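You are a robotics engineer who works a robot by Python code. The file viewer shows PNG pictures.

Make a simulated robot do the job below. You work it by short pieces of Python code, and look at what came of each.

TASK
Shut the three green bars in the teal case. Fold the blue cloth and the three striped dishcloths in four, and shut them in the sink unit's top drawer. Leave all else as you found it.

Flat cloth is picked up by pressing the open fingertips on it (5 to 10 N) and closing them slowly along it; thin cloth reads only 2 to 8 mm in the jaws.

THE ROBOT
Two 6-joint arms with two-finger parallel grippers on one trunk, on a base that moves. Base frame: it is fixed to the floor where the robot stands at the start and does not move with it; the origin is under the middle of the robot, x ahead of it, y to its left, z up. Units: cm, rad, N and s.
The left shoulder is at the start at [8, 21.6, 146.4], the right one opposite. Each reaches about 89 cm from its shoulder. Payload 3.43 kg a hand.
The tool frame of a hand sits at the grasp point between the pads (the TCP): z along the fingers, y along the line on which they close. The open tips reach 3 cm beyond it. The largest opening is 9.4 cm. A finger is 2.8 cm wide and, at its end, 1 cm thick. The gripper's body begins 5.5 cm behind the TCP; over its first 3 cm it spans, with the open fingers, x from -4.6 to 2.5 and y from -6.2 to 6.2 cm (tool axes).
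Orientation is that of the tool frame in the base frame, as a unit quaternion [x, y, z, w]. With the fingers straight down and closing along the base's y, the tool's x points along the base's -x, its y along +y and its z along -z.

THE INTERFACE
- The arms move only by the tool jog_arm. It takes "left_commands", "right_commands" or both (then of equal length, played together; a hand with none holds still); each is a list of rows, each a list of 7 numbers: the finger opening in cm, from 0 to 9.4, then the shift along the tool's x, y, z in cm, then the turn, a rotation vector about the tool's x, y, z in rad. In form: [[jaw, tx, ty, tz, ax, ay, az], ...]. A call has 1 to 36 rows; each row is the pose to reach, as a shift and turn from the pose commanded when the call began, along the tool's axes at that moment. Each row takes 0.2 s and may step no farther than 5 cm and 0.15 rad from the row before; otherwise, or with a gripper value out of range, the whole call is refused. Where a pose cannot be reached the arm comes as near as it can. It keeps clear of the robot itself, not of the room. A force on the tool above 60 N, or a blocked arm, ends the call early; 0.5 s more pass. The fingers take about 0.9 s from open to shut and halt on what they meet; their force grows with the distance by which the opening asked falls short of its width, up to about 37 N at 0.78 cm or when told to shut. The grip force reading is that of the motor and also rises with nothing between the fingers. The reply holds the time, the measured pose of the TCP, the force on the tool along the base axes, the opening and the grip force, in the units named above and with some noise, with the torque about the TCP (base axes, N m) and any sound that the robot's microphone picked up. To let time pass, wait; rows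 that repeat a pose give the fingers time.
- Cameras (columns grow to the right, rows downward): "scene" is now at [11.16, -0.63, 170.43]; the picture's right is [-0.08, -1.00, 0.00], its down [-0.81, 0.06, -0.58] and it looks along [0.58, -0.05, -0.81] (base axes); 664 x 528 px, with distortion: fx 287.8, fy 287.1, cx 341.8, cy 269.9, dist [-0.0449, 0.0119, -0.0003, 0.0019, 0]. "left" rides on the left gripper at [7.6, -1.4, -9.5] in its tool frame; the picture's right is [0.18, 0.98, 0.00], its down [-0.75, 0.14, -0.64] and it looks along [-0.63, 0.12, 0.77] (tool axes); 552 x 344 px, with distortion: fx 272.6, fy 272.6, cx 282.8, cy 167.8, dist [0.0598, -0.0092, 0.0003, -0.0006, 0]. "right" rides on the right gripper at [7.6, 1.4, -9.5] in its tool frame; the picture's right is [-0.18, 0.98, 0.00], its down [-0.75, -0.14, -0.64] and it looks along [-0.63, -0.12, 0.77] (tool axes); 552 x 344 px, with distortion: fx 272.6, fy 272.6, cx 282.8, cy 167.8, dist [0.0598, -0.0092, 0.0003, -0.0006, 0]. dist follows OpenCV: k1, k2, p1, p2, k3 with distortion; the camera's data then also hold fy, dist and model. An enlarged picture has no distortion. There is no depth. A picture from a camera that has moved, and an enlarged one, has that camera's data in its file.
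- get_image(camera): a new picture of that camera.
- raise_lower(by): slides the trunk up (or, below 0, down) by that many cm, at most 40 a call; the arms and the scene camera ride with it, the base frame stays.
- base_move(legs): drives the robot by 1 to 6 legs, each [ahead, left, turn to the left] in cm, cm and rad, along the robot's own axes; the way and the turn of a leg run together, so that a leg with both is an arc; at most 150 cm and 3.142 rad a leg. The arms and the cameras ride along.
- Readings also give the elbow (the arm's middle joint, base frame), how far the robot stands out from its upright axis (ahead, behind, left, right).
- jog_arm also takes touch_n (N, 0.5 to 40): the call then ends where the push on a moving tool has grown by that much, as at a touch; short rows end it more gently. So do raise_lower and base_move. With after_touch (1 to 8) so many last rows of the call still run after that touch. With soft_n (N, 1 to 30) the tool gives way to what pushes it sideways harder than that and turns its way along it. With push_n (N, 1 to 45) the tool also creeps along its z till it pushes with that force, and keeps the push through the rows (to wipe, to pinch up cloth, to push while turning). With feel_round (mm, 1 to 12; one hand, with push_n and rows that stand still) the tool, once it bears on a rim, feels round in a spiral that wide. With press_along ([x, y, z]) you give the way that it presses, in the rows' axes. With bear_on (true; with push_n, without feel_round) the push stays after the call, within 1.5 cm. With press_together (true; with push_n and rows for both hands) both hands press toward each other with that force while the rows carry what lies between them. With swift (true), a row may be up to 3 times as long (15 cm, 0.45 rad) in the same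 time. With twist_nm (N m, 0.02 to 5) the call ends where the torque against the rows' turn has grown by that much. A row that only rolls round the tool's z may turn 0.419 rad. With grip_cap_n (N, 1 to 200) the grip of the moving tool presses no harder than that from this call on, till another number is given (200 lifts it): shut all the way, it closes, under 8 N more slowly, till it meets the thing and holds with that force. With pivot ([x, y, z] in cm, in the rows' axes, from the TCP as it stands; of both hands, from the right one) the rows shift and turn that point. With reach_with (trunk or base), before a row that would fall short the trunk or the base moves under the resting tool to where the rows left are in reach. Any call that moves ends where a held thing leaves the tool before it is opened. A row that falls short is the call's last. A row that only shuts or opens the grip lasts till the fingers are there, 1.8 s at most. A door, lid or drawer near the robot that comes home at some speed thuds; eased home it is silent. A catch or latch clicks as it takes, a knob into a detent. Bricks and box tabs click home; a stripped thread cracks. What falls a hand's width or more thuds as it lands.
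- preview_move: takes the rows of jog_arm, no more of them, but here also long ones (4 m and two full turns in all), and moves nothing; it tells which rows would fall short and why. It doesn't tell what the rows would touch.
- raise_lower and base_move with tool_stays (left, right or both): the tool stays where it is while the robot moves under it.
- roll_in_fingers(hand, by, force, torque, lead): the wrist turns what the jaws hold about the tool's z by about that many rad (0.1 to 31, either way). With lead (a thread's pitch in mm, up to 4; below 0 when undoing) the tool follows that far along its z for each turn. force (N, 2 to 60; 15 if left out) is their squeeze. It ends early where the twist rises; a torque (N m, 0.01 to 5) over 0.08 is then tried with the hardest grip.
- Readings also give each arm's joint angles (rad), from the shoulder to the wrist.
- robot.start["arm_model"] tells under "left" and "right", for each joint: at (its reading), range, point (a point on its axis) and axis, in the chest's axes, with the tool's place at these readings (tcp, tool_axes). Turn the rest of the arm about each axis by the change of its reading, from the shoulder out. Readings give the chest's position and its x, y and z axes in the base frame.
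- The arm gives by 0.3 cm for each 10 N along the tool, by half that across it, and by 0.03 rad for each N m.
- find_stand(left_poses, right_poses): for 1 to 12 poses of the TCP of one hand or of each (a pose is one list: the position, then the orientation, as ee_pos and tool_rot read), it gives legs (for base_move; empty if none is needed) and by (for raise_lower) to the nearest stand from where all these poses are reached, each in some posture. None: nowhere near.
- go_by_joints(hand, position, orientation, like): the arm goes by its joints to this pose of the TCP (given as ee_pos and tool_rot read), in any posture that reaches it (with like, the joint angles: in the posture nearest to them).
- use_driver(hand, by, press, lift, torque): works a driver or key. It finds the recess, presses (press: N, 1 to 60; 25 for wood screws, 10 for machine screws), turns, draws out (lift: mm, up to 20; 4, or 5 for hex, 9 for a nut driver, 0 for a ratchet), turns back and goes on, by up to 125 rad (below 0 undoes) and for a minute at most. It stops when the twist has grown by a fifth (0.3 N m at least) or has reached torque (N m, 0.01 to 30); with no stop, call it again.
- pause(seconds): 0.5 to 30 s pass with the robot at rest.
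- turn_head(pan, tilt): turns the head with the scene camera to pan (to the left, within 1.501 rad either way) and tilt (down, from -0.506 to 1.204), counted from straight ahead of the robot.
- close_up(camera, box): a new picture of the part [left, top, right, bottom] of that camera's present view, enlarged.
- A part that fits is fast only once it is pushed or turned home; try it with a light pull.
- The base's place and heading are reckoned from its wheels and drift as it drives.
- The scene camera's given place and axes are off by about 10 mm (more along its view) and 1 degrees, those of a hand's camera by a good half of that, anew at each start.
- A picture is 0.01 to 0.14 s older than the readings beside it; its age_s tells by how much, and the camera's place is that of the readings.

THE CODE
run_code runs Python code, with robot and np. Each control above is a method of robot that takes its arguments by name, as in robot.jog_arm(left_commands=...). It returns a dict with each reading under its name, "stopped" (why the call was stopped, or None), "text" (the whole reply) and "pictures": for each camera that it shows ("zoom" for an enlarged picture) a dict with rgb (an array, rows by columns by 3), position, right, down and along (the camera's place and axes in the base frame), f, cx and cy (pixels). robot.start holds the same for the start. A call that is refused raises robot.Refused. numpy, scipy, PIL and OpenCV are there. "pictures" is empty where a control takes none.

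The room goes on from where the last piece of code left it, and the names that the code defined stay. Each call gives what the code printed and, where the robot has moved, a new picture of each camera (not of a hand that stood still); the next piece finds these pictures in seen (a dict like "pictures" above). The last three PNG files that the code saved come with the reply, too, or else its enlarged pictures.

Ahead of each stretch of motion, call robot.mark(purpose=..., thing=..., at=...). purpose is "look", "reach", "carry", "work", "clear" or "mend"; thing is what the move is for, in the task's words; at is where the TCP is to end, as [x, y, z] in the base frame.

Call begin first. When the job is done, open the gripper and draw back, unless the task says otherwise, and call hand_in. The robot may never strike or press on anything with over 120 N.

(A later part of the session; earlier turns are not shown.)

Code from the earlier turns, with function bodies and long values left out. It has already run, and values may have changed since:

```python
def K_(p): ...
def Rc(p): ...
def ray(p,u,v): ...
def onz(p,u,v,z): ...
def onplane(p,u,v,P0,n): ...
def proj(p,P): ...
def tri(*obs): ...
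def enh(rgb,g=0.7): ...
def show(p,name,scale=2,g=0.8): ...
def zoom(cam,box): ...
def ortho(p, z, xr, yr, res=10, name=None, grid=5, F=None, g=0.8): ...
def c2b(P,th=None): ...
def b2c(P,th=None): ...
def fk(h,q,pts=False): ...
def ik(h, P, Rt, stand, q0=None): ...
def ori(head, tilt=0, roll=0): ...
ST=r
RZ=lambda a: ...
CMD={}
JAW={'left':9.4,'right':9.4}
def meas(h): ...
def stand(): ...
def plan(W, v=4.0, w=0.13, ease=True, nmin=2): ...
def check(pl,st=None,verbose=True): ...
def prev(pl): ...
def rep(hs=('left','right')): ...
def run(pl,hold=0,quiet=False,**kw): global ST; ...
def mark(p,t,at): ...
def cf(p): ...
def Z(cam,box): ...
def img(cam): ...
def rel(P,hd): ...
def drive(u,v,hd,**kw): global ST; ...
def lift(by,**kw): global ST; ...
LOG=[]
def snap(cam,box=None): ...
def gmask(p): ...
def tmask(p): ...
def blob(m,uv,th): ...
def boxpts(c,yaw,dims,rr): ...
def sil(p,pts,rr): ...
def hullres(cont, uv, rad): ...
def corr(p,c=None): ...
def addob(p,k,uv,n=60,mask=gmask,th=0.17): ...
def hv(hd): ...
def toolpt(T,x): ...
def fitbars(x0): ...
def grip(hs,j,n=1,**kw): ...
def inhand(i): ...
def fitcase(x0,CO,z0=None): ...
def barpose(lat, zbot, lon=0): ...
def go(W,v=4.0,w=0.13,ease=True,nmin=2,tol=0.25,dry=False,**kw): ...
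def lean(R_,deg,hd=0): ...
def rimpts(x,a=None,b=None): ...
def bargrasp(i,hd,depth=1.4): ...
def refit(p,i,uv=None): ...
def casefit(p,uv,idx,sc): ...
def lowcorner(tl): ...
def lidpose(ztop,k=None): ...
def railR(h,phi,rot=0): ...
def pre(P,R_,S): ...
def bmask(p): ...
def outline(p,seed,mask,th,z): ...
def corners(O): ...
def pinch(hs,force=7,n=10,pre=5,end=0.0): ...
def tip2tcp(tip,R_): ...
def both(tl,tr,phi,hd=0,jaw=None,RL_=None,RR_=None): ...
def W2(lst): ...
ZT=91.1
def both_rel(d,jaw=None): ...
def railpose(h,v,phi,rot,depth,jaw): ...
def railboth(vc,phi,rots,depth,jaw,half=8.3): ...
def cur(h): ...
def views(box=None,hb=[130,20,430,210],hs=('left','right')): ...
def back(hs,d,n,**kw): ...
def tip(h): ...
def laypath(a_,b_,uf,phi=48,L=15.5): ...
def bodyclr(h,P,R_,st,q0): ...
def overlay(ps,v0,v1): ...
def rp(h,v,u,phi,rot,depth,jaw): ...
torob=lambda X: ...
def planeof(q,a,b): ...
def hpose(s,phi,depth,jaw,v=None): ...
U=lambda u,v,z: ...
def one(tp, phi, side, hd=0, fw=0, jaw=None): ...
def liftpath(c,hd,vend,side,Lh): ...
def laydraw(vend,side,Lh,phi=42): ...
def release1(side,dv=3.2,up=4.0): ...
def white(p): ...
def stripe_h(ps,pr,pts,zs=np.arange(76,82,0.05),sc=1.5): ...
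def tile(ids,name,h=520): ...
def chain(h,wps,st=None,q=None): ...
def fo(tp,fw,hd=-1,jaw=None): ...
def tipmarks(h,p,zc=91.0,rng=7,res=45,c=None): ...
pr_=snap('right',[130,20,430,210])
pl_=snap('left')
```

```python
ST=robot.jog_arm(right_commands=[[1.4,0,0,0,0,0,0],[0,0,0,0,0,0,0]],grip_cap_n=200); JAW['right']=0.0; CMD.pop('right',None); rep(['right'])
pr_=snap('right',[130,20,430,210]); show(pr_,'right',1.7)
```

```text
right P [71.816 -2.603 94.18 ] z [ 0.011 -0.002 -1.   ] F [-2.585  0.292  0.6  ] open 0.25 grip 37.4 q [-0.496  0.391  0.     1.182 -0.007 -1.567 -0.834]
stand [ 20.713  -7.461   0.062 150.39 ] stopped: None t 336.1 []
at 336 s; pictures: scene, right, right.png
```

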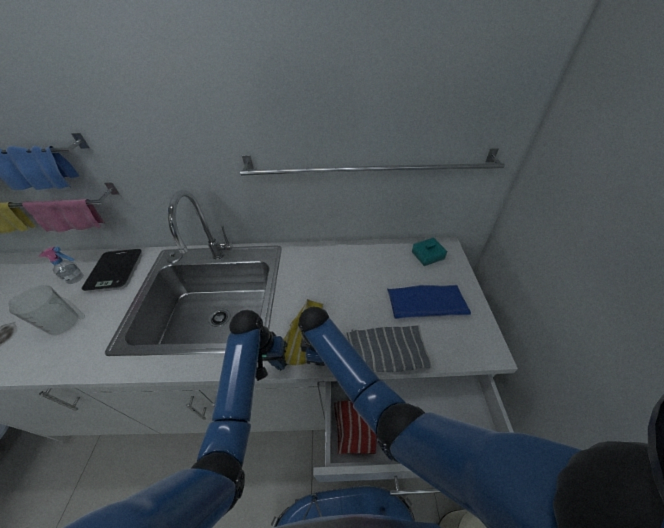

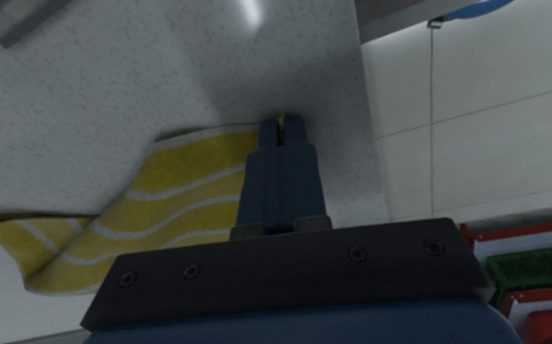

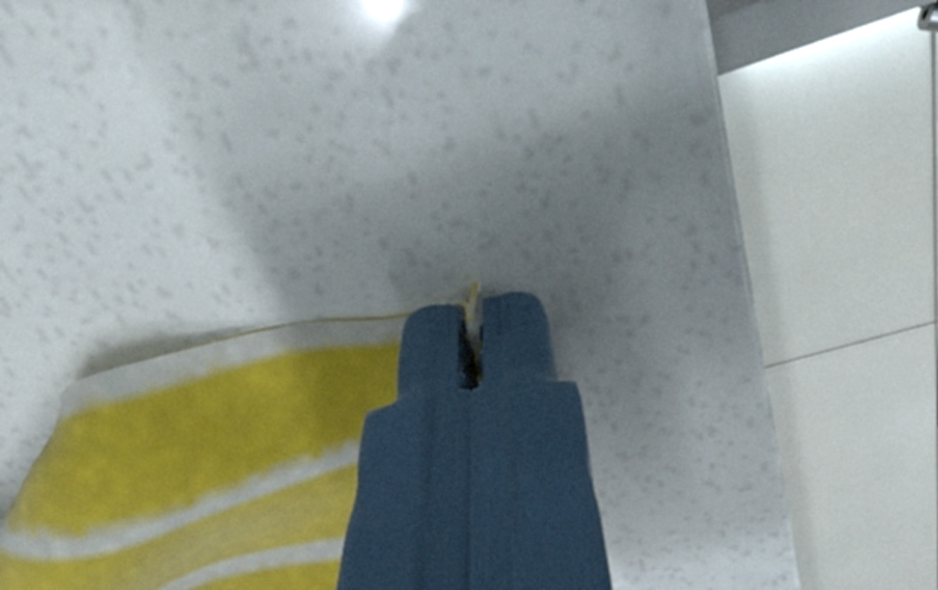

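```python
def hp(tp,yaw,phi,jaw=None):
    R_=lean(ori(yaw,0),phi,0); return (tip2tcp(tp,R_),R_,jaw)
L=[(hp([72,10.6,ZT+7.5],-22,4),hp([72.3,-4.6,ZT+7],86,4)),
   (hp([75,12.4,110],-60,20),hp([75,-7.6,109.6],90,20)),
   (hp([76,12.7,122.3],-80,40),hp([76,-7.9,121.8],90,40))]
go(W2(L),v=2.4,w=0.11,dry=True)
mark('mend','yellow striped dishcloth',L[-1][1][0])
go(W2(L),v=2.4,w=0.11)
views([215,255,400,400],None);
```

```text
left n 18 err 0.00 row 15 wrist min -1.87 max -1.70 elbow 1.49..2.29 q end [-0.117  0.25   0.     2.289 -0.037 -1.842 -1.364]
right n 18 err 0.00 row 0 wrist min -1.87 max -1.58 elbow 1.20..2.17 q end [-0.526  0.312  0.     2.166 -0.38  -1.849 -1.208]
left rows 18 ik err 0.00 max dq 0.11 q end [-0.117  0.25   0.     2.289 -0.037 -1.842 -1.364] elbow [ 39.892  13.858 116.217] arm low over counter 116.3 cam low 105.4
right rows 18 ik err 0.00 max dq 0.08 q end [-0.526  0.312  0.     2.166 -0.38  -1.849 -1.208] elbow [ 42.212 -20.357 117.061] arm low over counter 115.2 cam low 104.2
every row is in reach
left P [ 73.959  10.888 113.58 ] z [ 0.358 -0.057 -0.932] F [ 2.792 -0.931  0.9  ] open 0.23 grip 36.6 q [-0.126  0.236  0.     2.     0.037 -1.869 -1.028]
right P [ 74.1    -6.339 113.02 ] z [ 0.358  0.063 -0.932] F [-2.876  1.044 -0.4  ] open 0.23 grip 37.7 q [-0.456  0.298  0.     1.888 -0.127 -1.833 -1.133]
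stand [ 20.753  -7.467   0.062 150.39 ] stopped: stopped in row 14 (right hand): the force on the tool passed its limit at 60 N (the readings are from after the stop); the commanded pose is now the measured one t 339.3 []
Traceback (most recent call last):
  File "code135", line 8, in <module>
    go(W2(L),v=2.4,w=0.11)
    ~~^^^^^^^^^^^^^^^^^^^^
  File "code23", line 17, in go
    if np.linalg.norm(meas(h)[0]-d['P'][-1])>0.8 or ST['stopped']: raise RuntimeError('not there: '+ST['text'])
                                                                   ^^^^^^^^^^^^^^^^^^^^^^^^^^^^^^^^^^^^^^^^^^^^
RuntimeError: not there: time_s: 339.3
left_ee_pos: [71.48, 21.89, 113.58]
left_tool_rot: [0.453, 0.872, 0.084, 0.164]
left_contact_force: [2.9, -0.5, 0.9]
left_ft_torque: [0.23, 0.63, 0.16]
left_opening: 0.23
left_finger_force: 36.6
left_joint angles: [-0.126, 0.236, 0.0, 2.0, 0.037, -1.869, -1.028]
left_elbow: [36.9, 19.6, 116.0]
right_ee_pos: [74.21, 4.88, 113.02]
right_tool_rot: [0.753, -0.632, 0.096, -0.158]
right_contact_force: [-3.0, 0.6, -0.4]
right_ft_torque: [-0.12, -0.44, 0.08]
right_opening: 0.23
right_finger_force: 37.7
right_joint angles: [-0.456, 0.298, 0.0, 1.888, -0.127, -1.833, -1.133]
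right_elbow: [45.1, -14.9, 116.8]
left joints allow a turn about the tool's z of: [1.92, -4.014]
right joints allow a turn about the tool's z of: [4.014, -1.745]
trunk travel left (down, up): [-83.6, 0.4]
robot x, y, heading: [21.65, -4.07, 0.215]
stands out: [57.0, 38.0, 36.0, 35.0]
chest position: [21.64, -4.26, 150.39]
chest axes: [[0.9775, 0.2111, -0.0004], [-0.2111, 0.9775, 0.0], [0.0004, 0.0001, 1.0]]
head pan, tilt: [-0.12, 0.82]
stops so far: 1, the hardest at 60 N
stopped in row 14 (right hand): the force on the tool passed its limit at 60 N (the readings are from after the stop); the commanded pose is now the measured one
at 339 s; hardest force stop 60 N; pictures: scene, right, left
```

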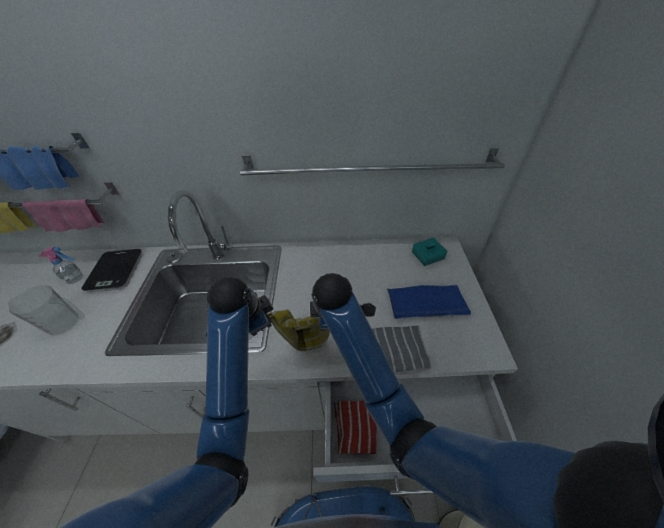

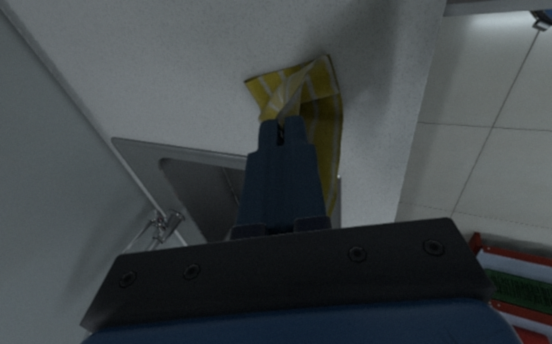

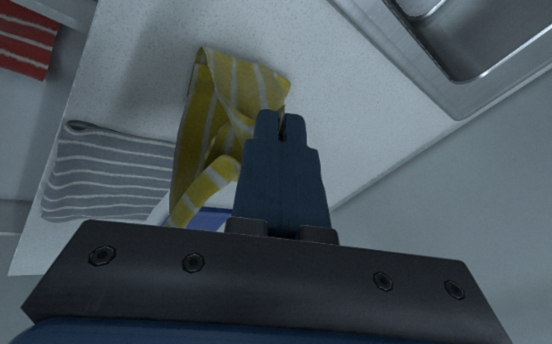

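```python
p=snap('scene',[250,290,340,362]); show(p,'a',1.7)
pl_=snap('left',[130,20,400,240]); show(pl_,'left',2.0)
pr_=snap('right',[180,20,420,220]); show(pr_,'right',2.0)
print(tip('left'),tip('right'))
```

```text
[ 75.033  10.719 110.784] [ 75.173  -6.148 110.225]
at 340 s; pictures: a.png, left.png, right.png
```

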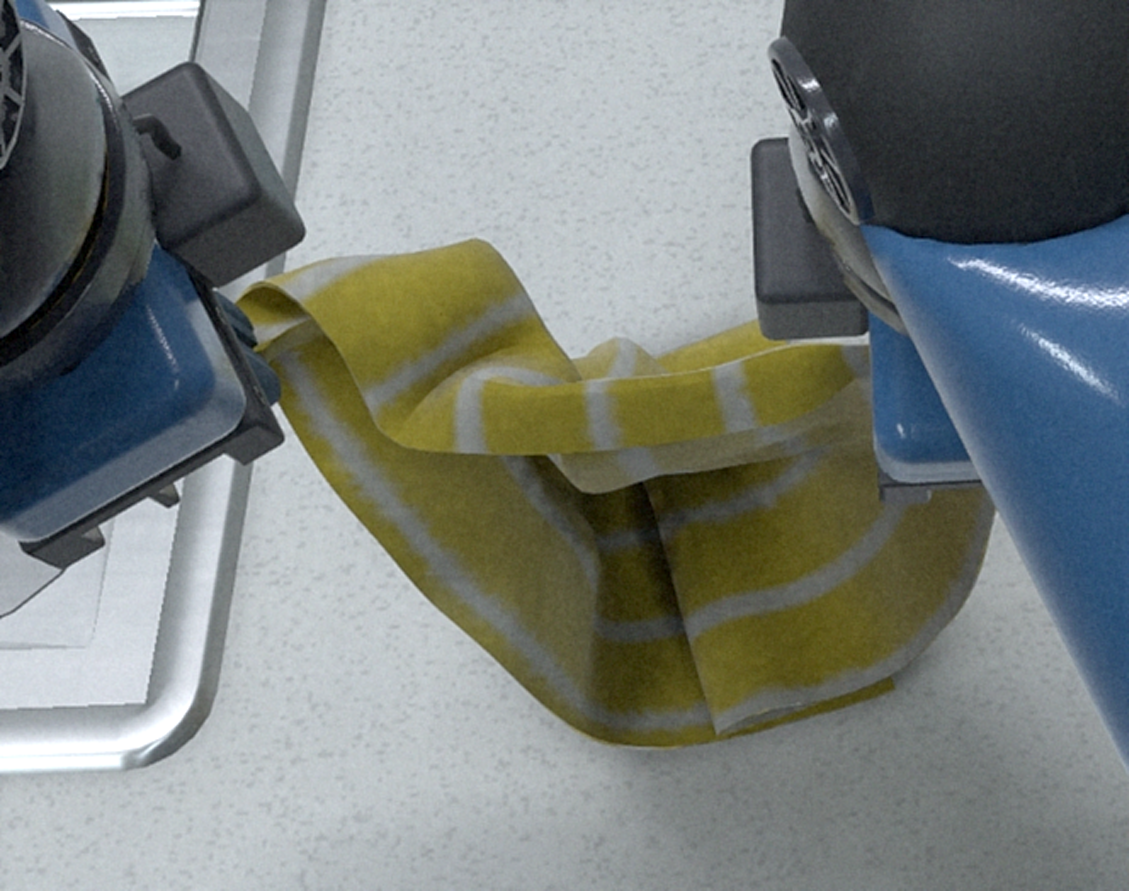

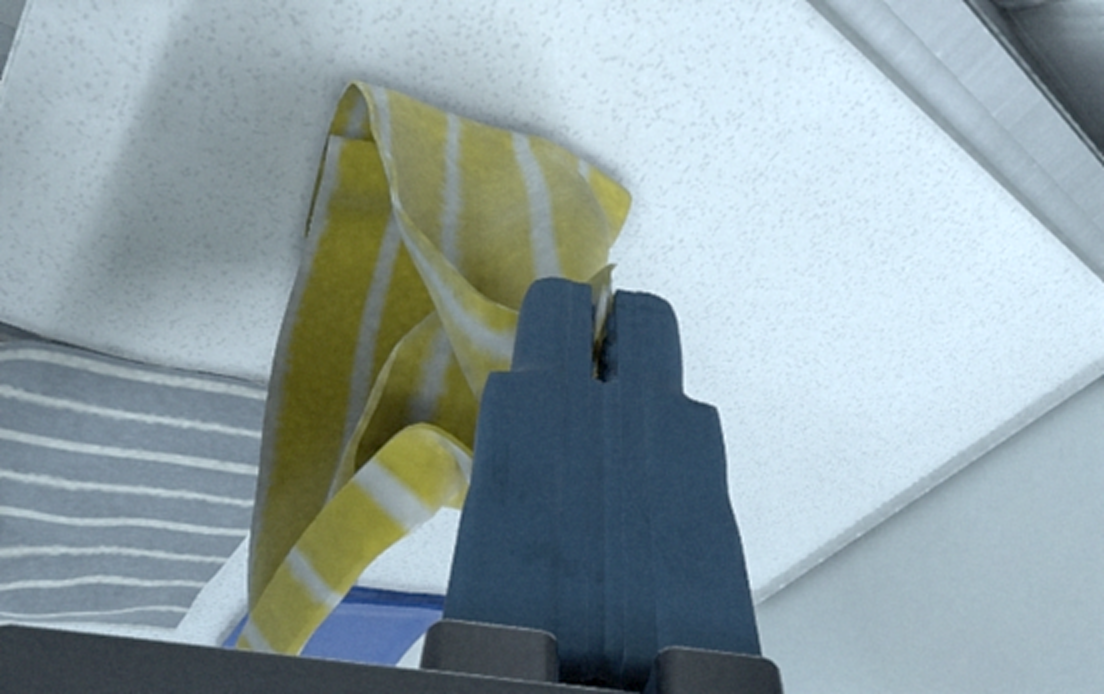

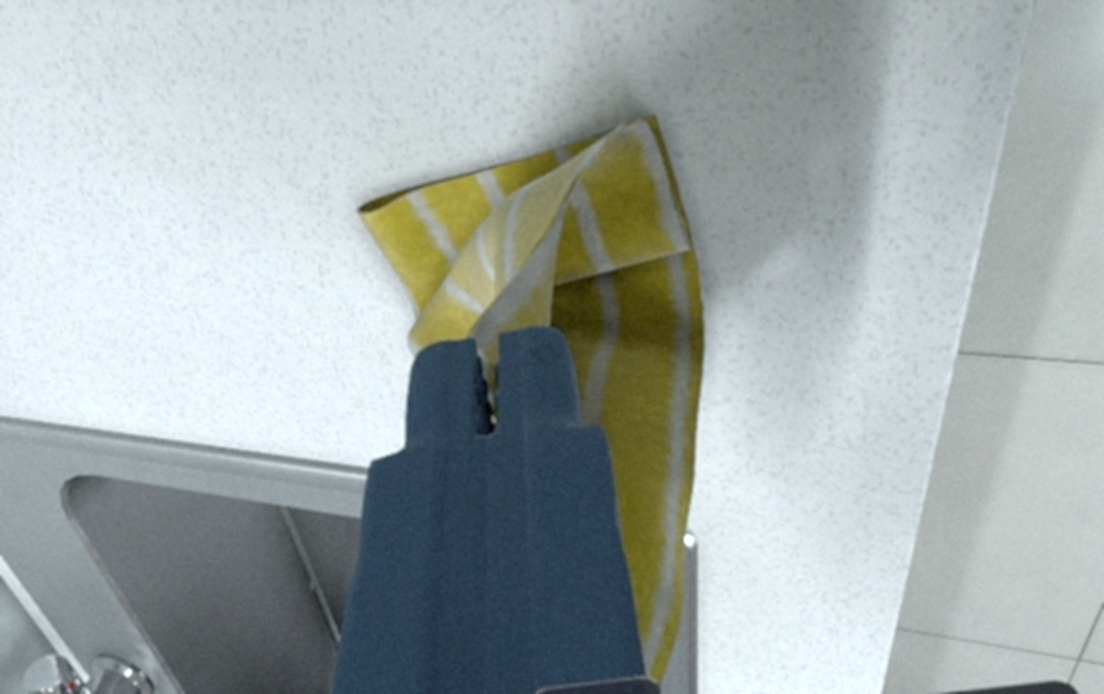

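```python
CMD.clear()
L=[(hp([75.7,10.8,116.5],-70,31),hp([75.7,-6.3,116],90,31)),(hp([76,10.9,122.3],-80,40),hp([76,-6.4,121.8],90,40))]
go(W2(L),v=2.0,w=0.1)
p=snap('scene',[235,255,375,385]); show(p,'a',1.7)
pl_=snap('left'); show(pl_,'left',1.8)
pr_=snap('right'); show(pr_,'right',1.8)
```

```text
left P [ 74.052  10.965 124.63 ] z [ 0.643 -0.003 -0.766] F [0.881 0.473 0.7  ] open 0.21 grip 36.9 q [-0.166  0.253  0.     2.288 -0.066 -1.845 -1.333]
right P [ 74.081  -6.265 124.1  ] z [ 0.643 -0.007 -0.766] F [-4.028  3.445 -0.4  ] open 0.23 grip 37.2 q [-0.565  0.333  0.     2.133 -0.408 -1.85  -1.185]
stand [ 20.733  -7.464   0.062 150.39 ] stopped: None t 341.9 []
at 343 s; pictures: scene, right, left, a.png, left.png, right.png
```

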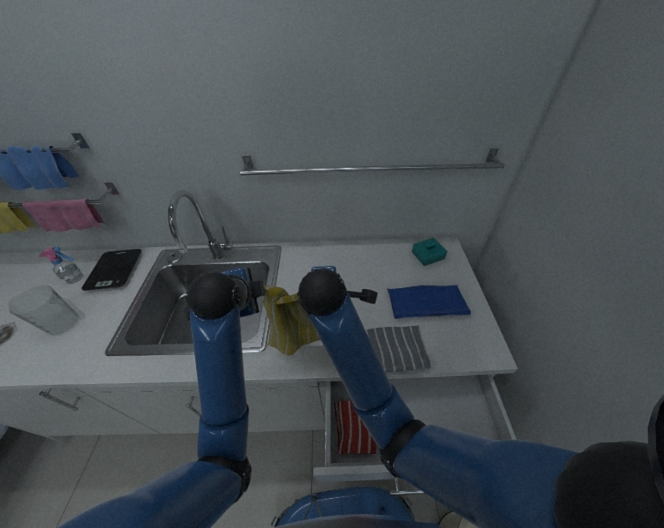

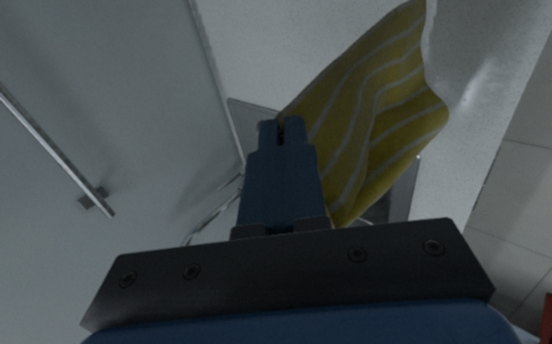

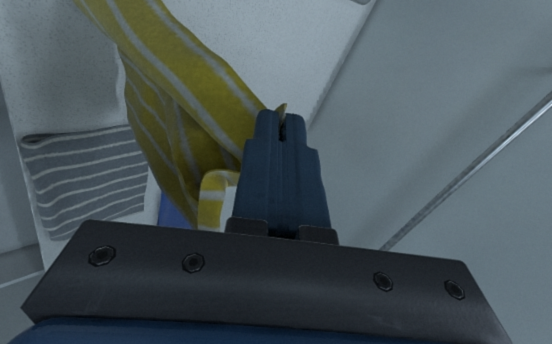

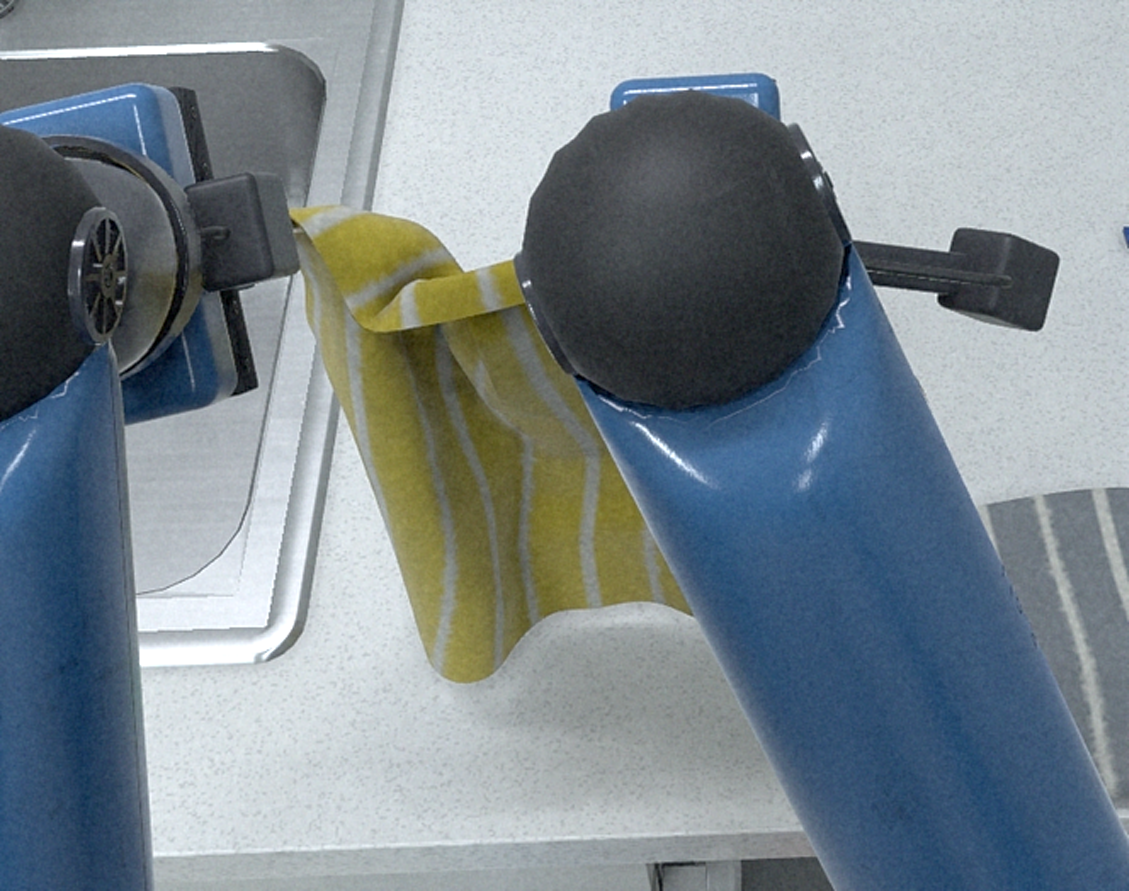

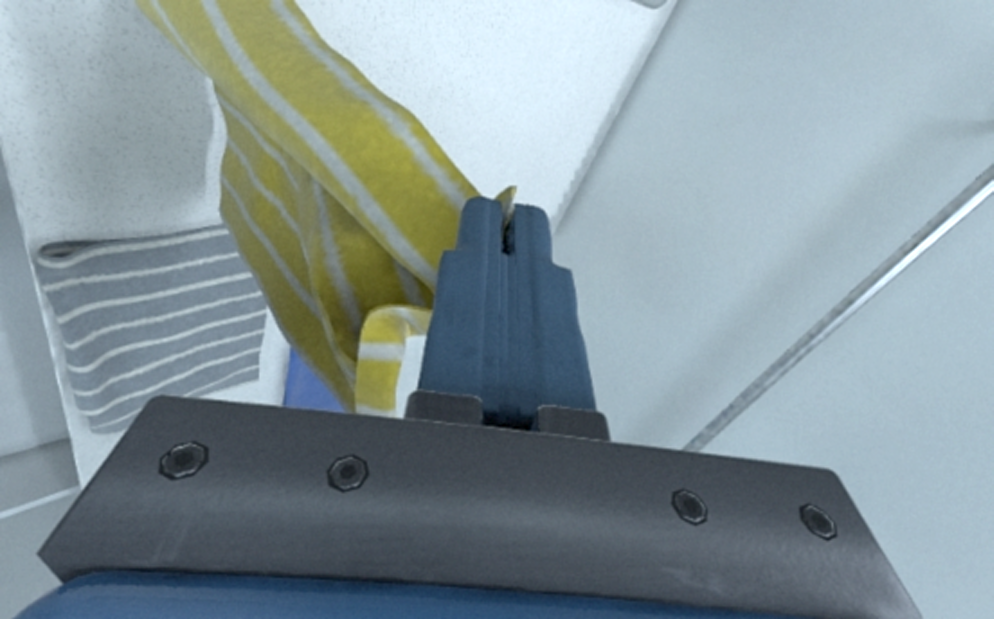

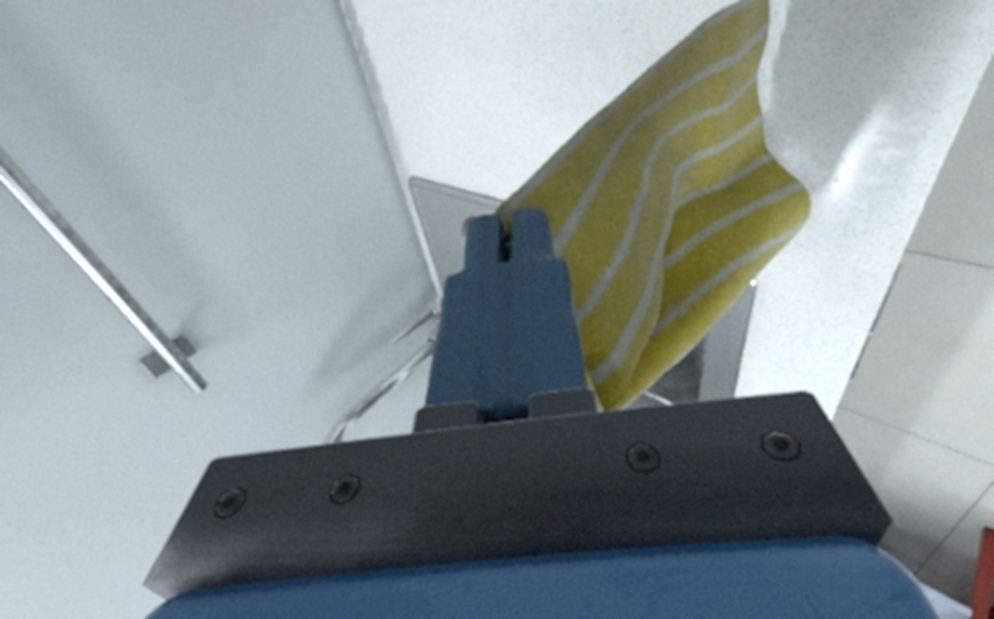

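```python
tl,tr=tip('left'),tip('right')
W={'left':[hp(tl+[0,1.35,0],-80,40)],'right':[hp(tr+[0,-1.35,0],90,40)]}
go(W,v=0.13,w=0.1,ease=False,touch_n=5)
print(tip('left'),tip('right'))
p=snap('scene',[235,255,375,385]); show(p,'a',1.7)
pl_=snap('left'); show(pl_,'left',1.8)
pr_=snap('right'); show(pr_,'right',1.8)
```

```text
left P [ 74.087  12.326 124.59 ] z [ 0.642 -0.004 -0.767] F [ 0.86  -0.333  0.2  ] open 0.21 grip 37.3 q [-0.126  0.251  0.     2.29  -0.04  -1.845 -1.354]
right P [ 74.139  -7.609 124.08 ] z [ 0.642 -0.006 -0.767] F [-4.204  4.281  1.1  ] open 0.23 grip 37.0 q [-0.534  0.319  0.     2.157 -0.391 -1.852 -1.208]
stand [ 20.733  -7.464   0.062 150.39 ] stopped: None t 347.8 []
[ 76.    12.25 122.3 ] [ 76.    -7.75 121.8 ]
at 348 s; pictures: scene, right, left, a.png, left.png, right.png
```

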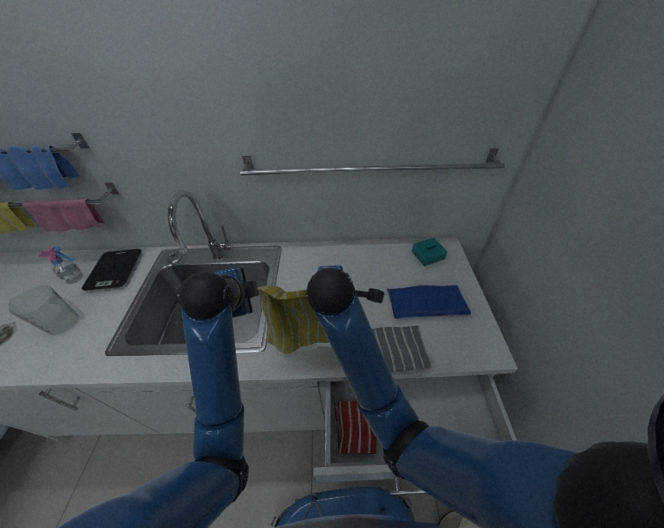

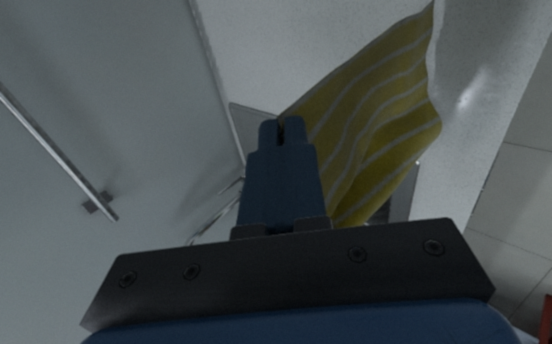

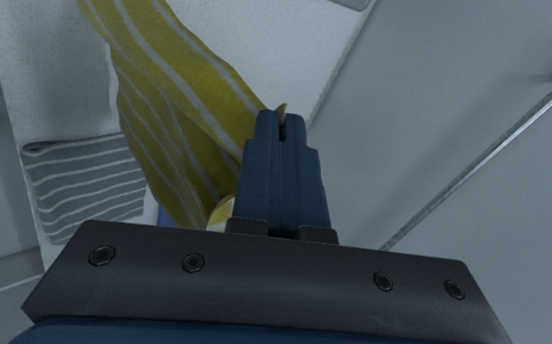

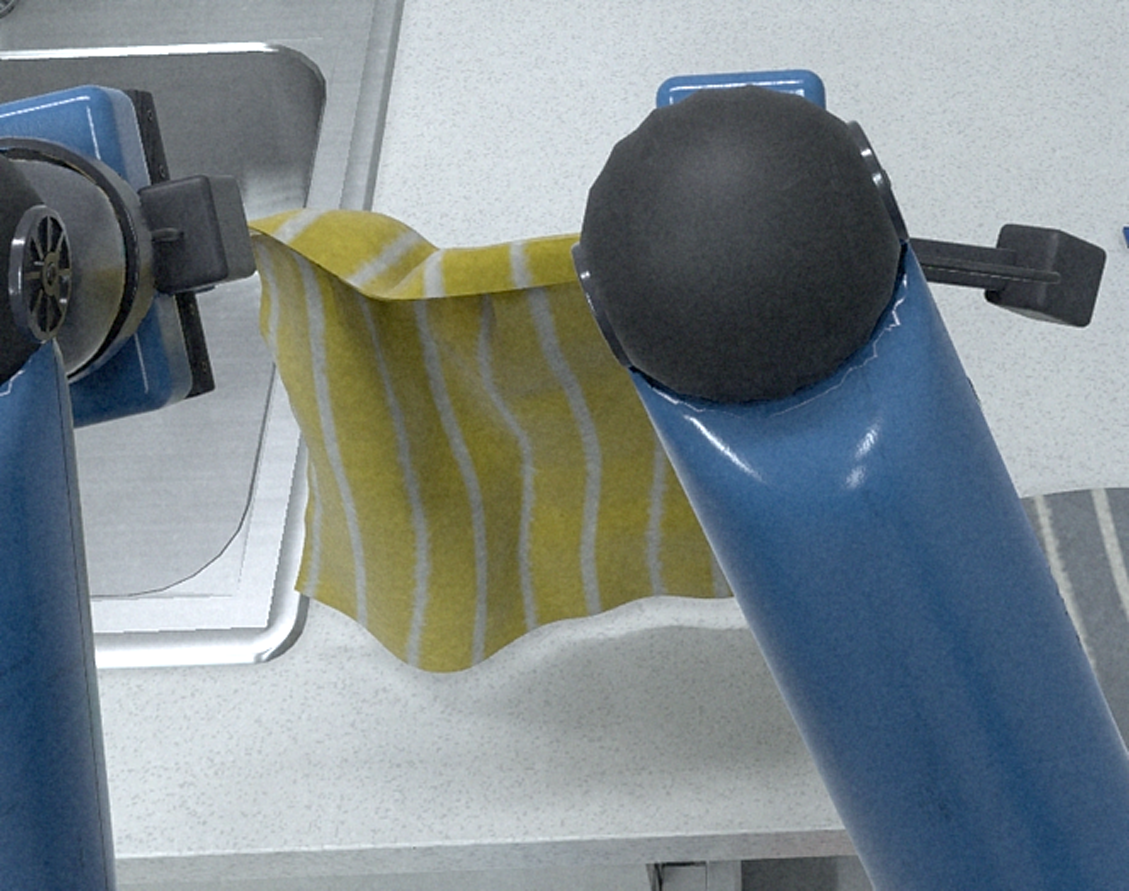

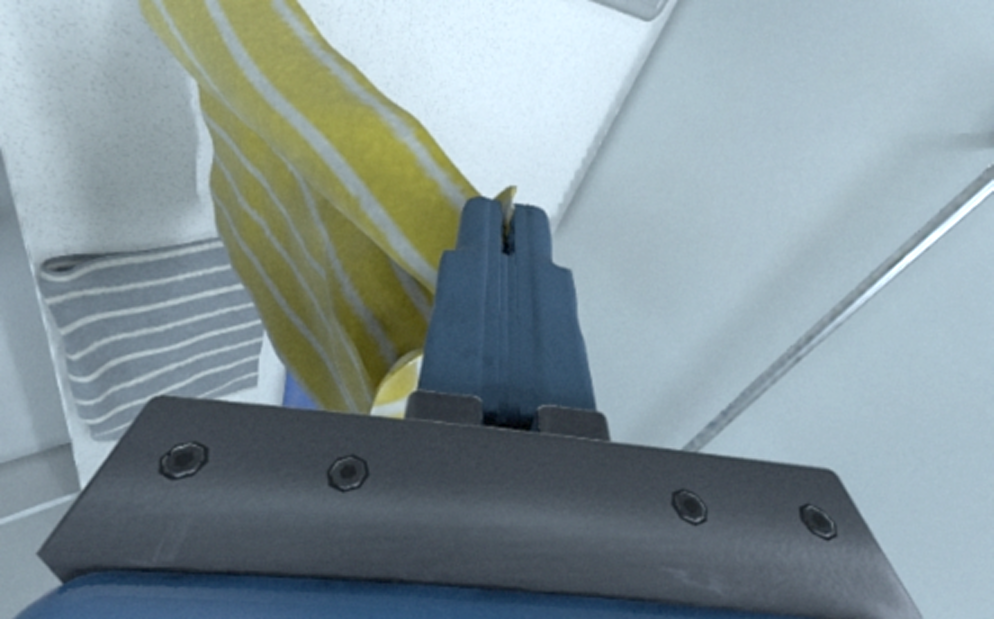

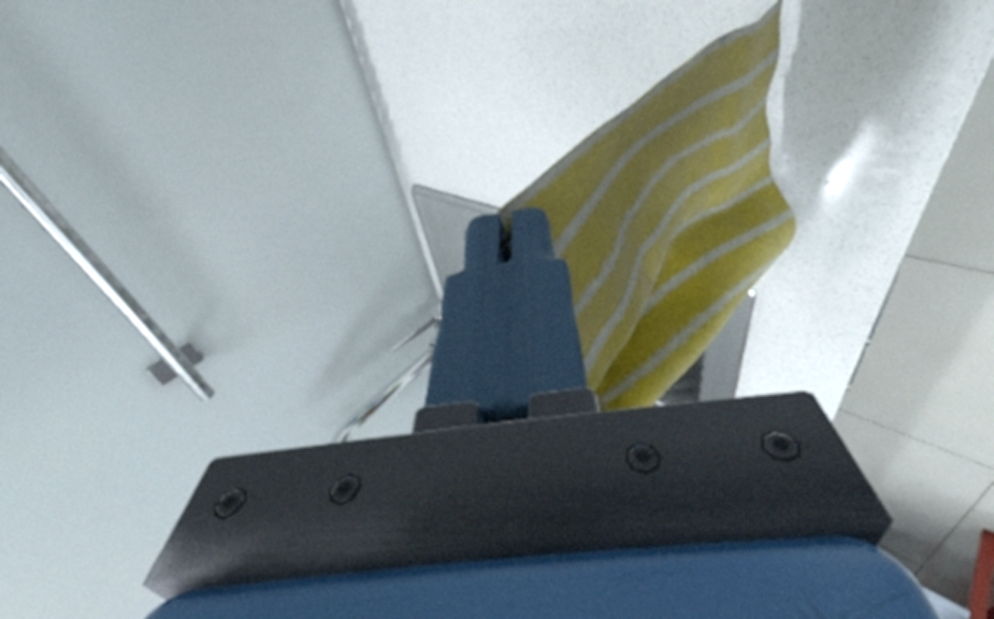

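```python
ps,pl_,pr_=[corr(x) for x in LOG[-3:]]
for nm,px in [('Lcorner',(295,592)),('lobe',(440,672)),('s6',(592,613)),('s7',(657,596))]:
    print(nm,[np.round(onplane(ps,px[0]/1.7,px[1]/1.7,np.array([u,0,0]),np.array([1,0,0])),1) for u in (74,76,78)])
print('Rcorner',[np.round(onplane(pr_,780/1.8,2/1.8,np.array([0,v,0]),np.array([0,1,0])),1) for v in (-8,-9,-10)])
try:
    print('lobe',tri([(ps,440/1.7,672/1.7),(pr_,795/1.8,220/1.8)]))
    print('s7',tri([(ps,657/1.7,596/1.7),(pr_,773/1.8,75/1.8)]))
    print('s6',tri([(ps,592/1.7,613/1.7),(pr_,767/1.8,110/1.8)]))
except Exception as e: print(e)
```

```text
Lcorner [array([ 74. ,  12.9, 101.2]), array([76. , 13.8, 97.6]), array([78. , 14.8, 94.1])]
lobe [array([74. ,  7.9, 93.3]), array([76. ,  8.6, 89.4]), array([78. ,  9.4, 85.4])]
s6 [array([74. ,  0.6, 98. ]), array([76. ,  1. , 94.3]), array([78. ,  1.3, 90.6])]
s7 [array([74. , -2.3, 99.2]), array([76. , -2.1, 95.6]), array([78. , -1.9, 91.9])]
Rcorner [array([77.5, -8. , 93.6]), array([76.2, -9. , 98.1]), array([ 74.9, -10. , 102.7])]
not enough values to unpack (expected 3, got 2)
at 348 s; pictures: none, as the robot has not moved
```

```python
print('lobe',tri((ps,440/1.7,672/1.7),(pr_,795/1.8,220/1.8)))
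print('s7',tri((ps,657/1.7,596/1.7),(pr_,773/1.8,75/1.8)))
print('s6',tri((ps,592/1.7,613/1.7),(pr_,767/1.8,110/1.8)))
def pr2(u,z,phi,yl=-80,a=12.55,b=-7.95,dz=0.4,dul=0): return (hp([u+dul,a,z+dz/2],yl,phi),hp([u,b,z-dz/2],90,phi))
L=[pr2(71,120,42),pr2(70.5,118,42),pr2(76,113.5,38),pr2(83,108,34),pr2(88.5,103.5,32)]
go(W2(L),v=2.0,w=0.1,dry=True);
```

```text
lobe (array([74.561,  8.03 , 91.628]), [0.3, 0.3])
s7 (array([78.682, -2.105, 89.797]), [0.57, 0.57])
s6 (array([79.366,  1.367, 87.242]), [0.51, 0.51])
left n 18 err 0.00 row 0 wrist min -1.84 max -1.30 elbow 1.46..2.44 q end [-0.103  0.39   0.     1.464 -0.023 -1.296 -1.355]
right n 18 err 0.00 row 0 wrist min -1.85 max -1.30 elbow 1.38..2.29 q end [-0.358  0.437  0.     1.378 -0.226 -1.303 -1.148]
left rows 18 ik err 0.00 max dq 0.09 q end [-0.103  0.39   0.     1.464 -0.023 -1.296 -1.355] elbow [ 44.545  13.842 118.295] arm low over counter 121.5 cam low 113.6
right rows 18 ik err 0.00 max dq 0.09 q end [-0.358  0.437  0.     1.378 -0.226 -1.303 -1.148] elbow [ 47.103 -20.872 119.145] arm low over counter 121.6 cam low 113.9
every row is in reach
at 348 s; pictures: scene
```

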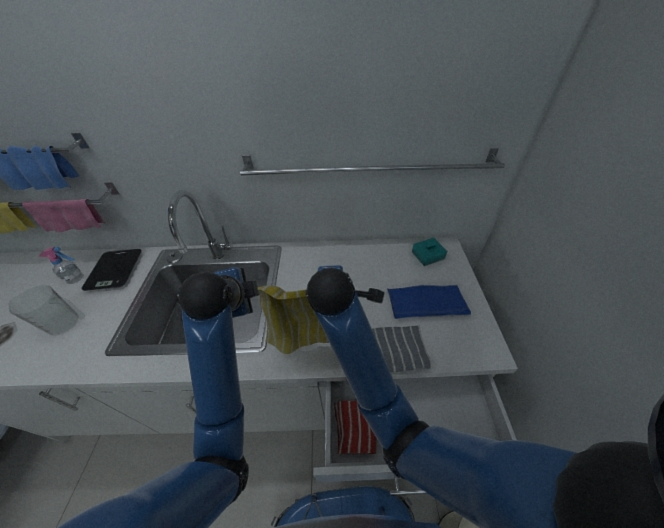

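```python
L1=[pr2(69,122.0,44)]
mark('work','yellow striped dishcloth',pr2(89,103.5,32)[1][0])
go(W2(L1),v=1.1,w=0.1)
L=[pr2(70.3,119.7,43),pr2(73.2,117,41),pr2(78,113,38),pr2(84,108,34),pr2(88.8,103.6,32)]
go(W2(L),v=1.7,w=0.1)
p=snap('scene',[235,255,375,385]); show(p,'a',1.7)
pl_=snap('left'); show(pl_,'left',1.8)
pr_=snap('right'); show(pr_,'right',1.8)
```

```text
left P [ 66.865  12.595 124.39 ] z [ 0.692 -0.002 -0.722] F [0.228 0.168 1.   ] open 0.21 grip 36.7 q [-0.138  0.045  0.     2.532 -0.052 -1.815 -1.349]
right P [ 66.928  -7.867 124.01 ] z [ 0.69  -0.001 -0.724] F [-4.384  3.095  0.5  ] open 0.23 grip 36.9 q [-0.675  0.155  0.     2.365 -0.508 -1.868 -1.154]
stand [ 20.674  -7.455   0.062 150.39 ] stopped: None t 350.2 []
left P [ 87.094  12.582 106.29 ] z [ 0.53  -0.004 -0.848] F [1.915 0.619 0.   ] open 0.21 grip 36.0 q [-0.099  0.394  0.     1.459 -0.017 -1.295 -1.354]
right P [ 87.188  -7.936 105.97 ] z [ 0.529 -0.001 -0.849] F [-4.589  2.418  0.7  ] open 0.23 grip 36.6 q [-0.356  0.445  0.     1.37  -0.225 -1.302 -1.155]
stand [ 20.713  -7.461   0.062 150.39 ] stopped: None t 354.8 []
at 355 s; pictures: scene, right, left, a.png, left.png, right.png
```

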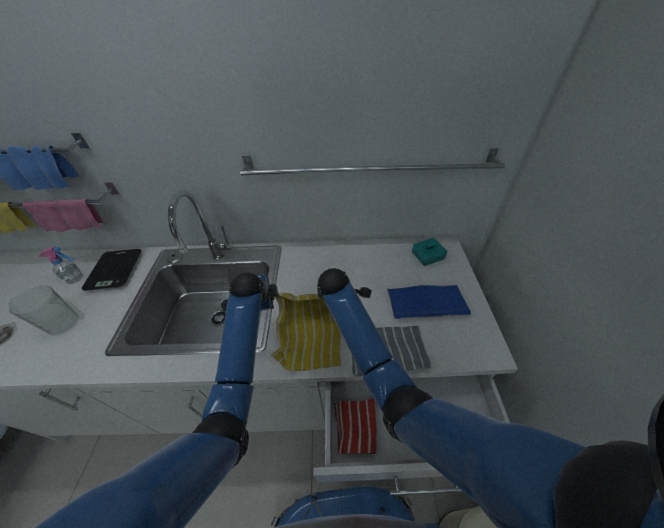

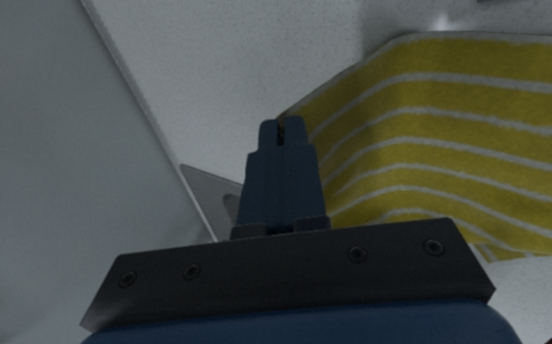

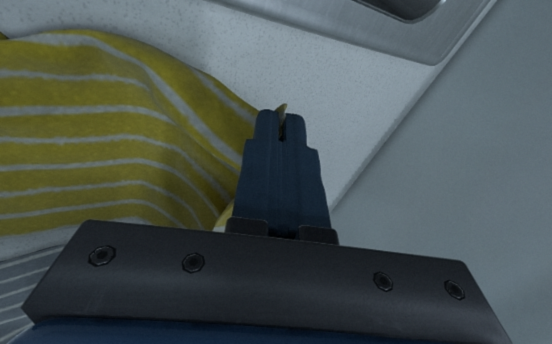

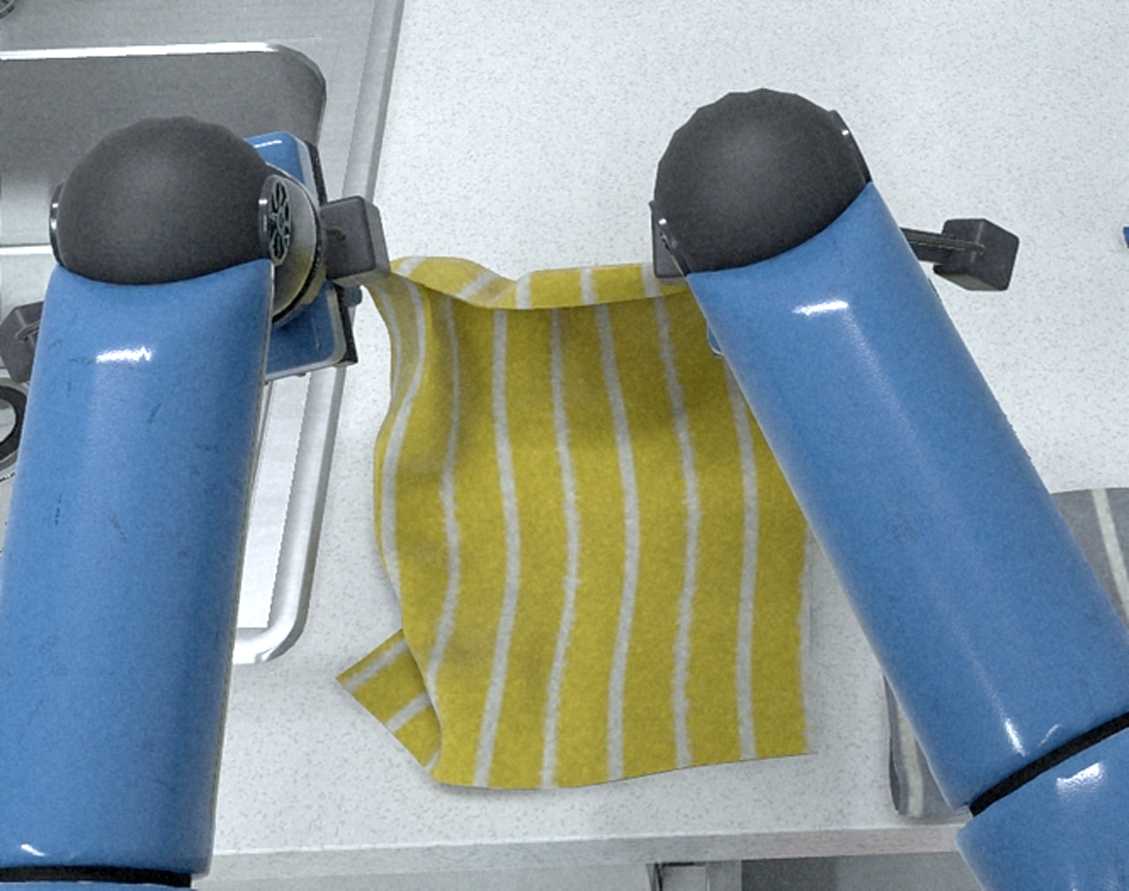

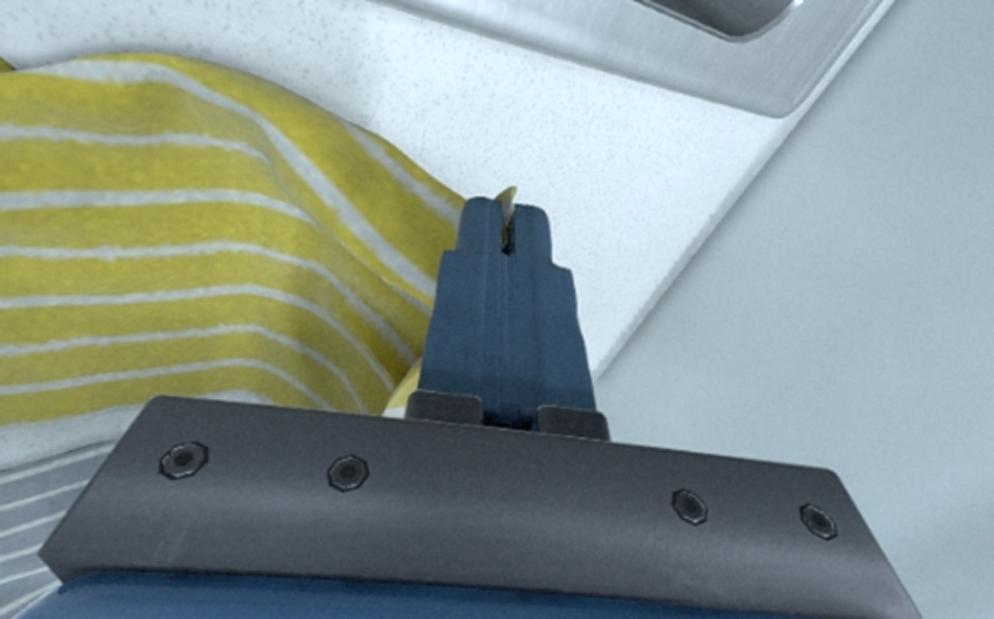

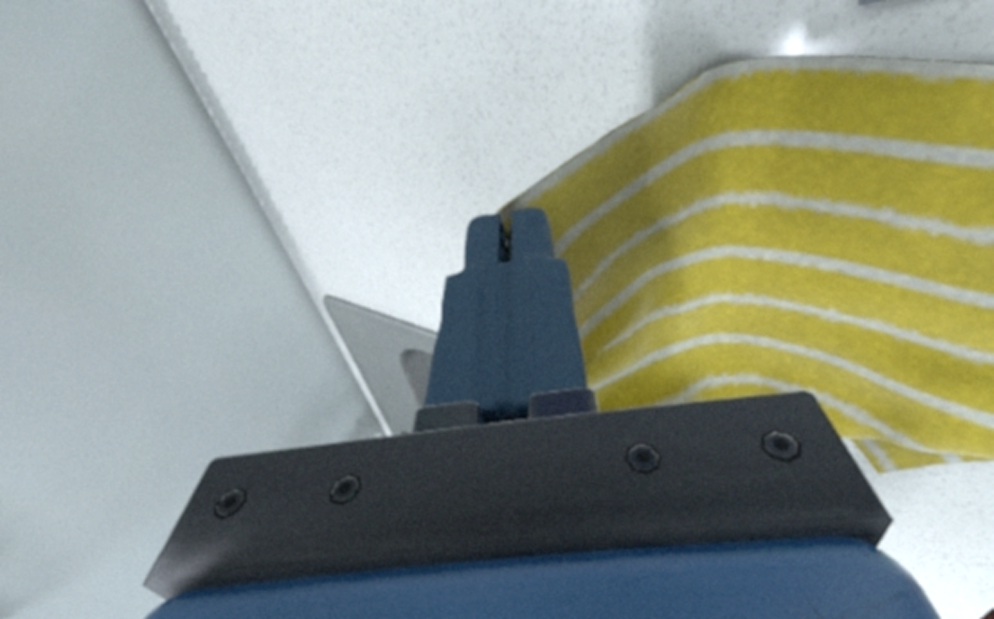

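```python
kw=dict(a=12.8,b=-8.1)
L=[pr2(80,112.5,36,**kw),pr2(70,120,44,**kw),pr2(64.5,119.3,47,**kw),pr2(63.5,114,44,**kw)]
pl=go(W2(L),v=2.0,w=0.1,dry=True)
```

```text
left n 21 err 1.69 row 16 wrist min -1.73 max -1.31 elbow 1.48..2.57 q end [-0.15  -0.312  0.     2.534 -0.061 -1.457 -1.326]
right n 21 err 0.00 row 20 wrist min -1.78 max -1.31 elbow 1.39..2.43 q end [-0.809 -0.118  0.     2.355 -0.563 -1.664 -0.922]
left rows 21 ik err 1.69 max dq 0.09 q end [-0.15  -0.312  0.     2.534 -0.061 -1.457 -1.326] elbow [ 19.788  15.217 114.775] arm low over counter 121.8 cam low 114.1
right rows 21 ik err 0.00 max dq 0.09 q end [-0.809 -0.118  0.     2.355 -0.563 -1.664 -0.922] elbow [ 29.637 -28.935 113.98 ] arm low over counter 121.9 cam low 114.4
left hand would fall short: row 16, 17, 18, 19 (row 16: joint 3 at its end (1 is at the shoulder); short by 0.9 cm and 0.017 rad; another posture of the arm reaches the last pose; with reach_with the robot looks for a place from which the rows are in reach)
at 355 s; pictures: scene
```

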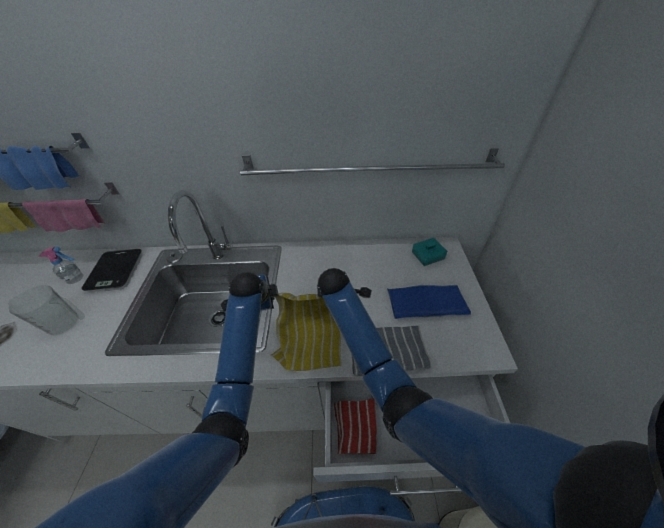

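```python
def pr2(u,z,phi,yl=-80,yr=90,a=12.55,b=-7.95,dz=0.4,dul=0): return (hp([u+dul,a,z+dz/2],yl,phi),hp([u,b,z-dz/2],yr,phi))
L=[pr2(81,112.5,36,-72,86),pr2(73,119.5,42,-62,82),pr2(68.8,121,44,-58,80)]
go(W2(L),v=2.0,w=0.1,dry=True)
mark('mend','yellow striped dishcloth',L[-1][1][0])
go(W2(L),v=2.0,w=0.1)
p=snap('scene',[235,265,375,395]); show(p,'a',1.7)
pl_=snap('left'); show(pl_,'left',1.8)
pr_=snap('right'); show(pr_,'right',1.8)
```

```text
left n 16 err 0.00 row 11 wrist min -1.76 max -1.31 elbow 1.48..2.52 q end [-0.141  0.008  0.     2.524 -0.056 -1.765 -0.966]
right n 16 err 0.00 row 15 wrist min -1.83 max -1.31 elbow 1.39..2.36 q end [-0.679  0.121  0.     2.361 -0.506 -1.828 -0.954]
left rows 16 ik err 0.00 max dq 0.09 q end [-0.141  0.008  0.     2.524 -0.056 -1.765 -0.966] elbow [ 31.306  14.235 114.196] arm low over counter 121.8 cam low 114.1
right rows 16 ik err 0.00 max dq 0.09 q end [-0.679  0.121  0.     2.361 -0.506 -1.828 -0.954] elbow [ 35.965 -23.048 114.882] arm low over counter 121.9 cam low 114.4
every row is in reach
left P [ 66.714  12.598 123.33 ] z [ 0.694 -0.003 -0.72 ] F [ 0.89  -0.135  1.1  ] open 0.21 grip 37.2 q [-0.136  0.007  0.     2.525 -0.049 -1.766 -0.965]
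right P [ 66.79   -7.846 123.   ] z [ 0.691 -0.001 -0.722] F [-1.853  3.114  1.5  ] open 0.23 grip 36.7 q [-0.681  0.127  0.     2.356 -0.508 -1.836 -0.956]
stand [ 20.733  -7.464   0.062 150.39 ] stopped: None t 358.5 []
at 360 s; pictures: scene, right, left, a.png, left.png, right.png
```

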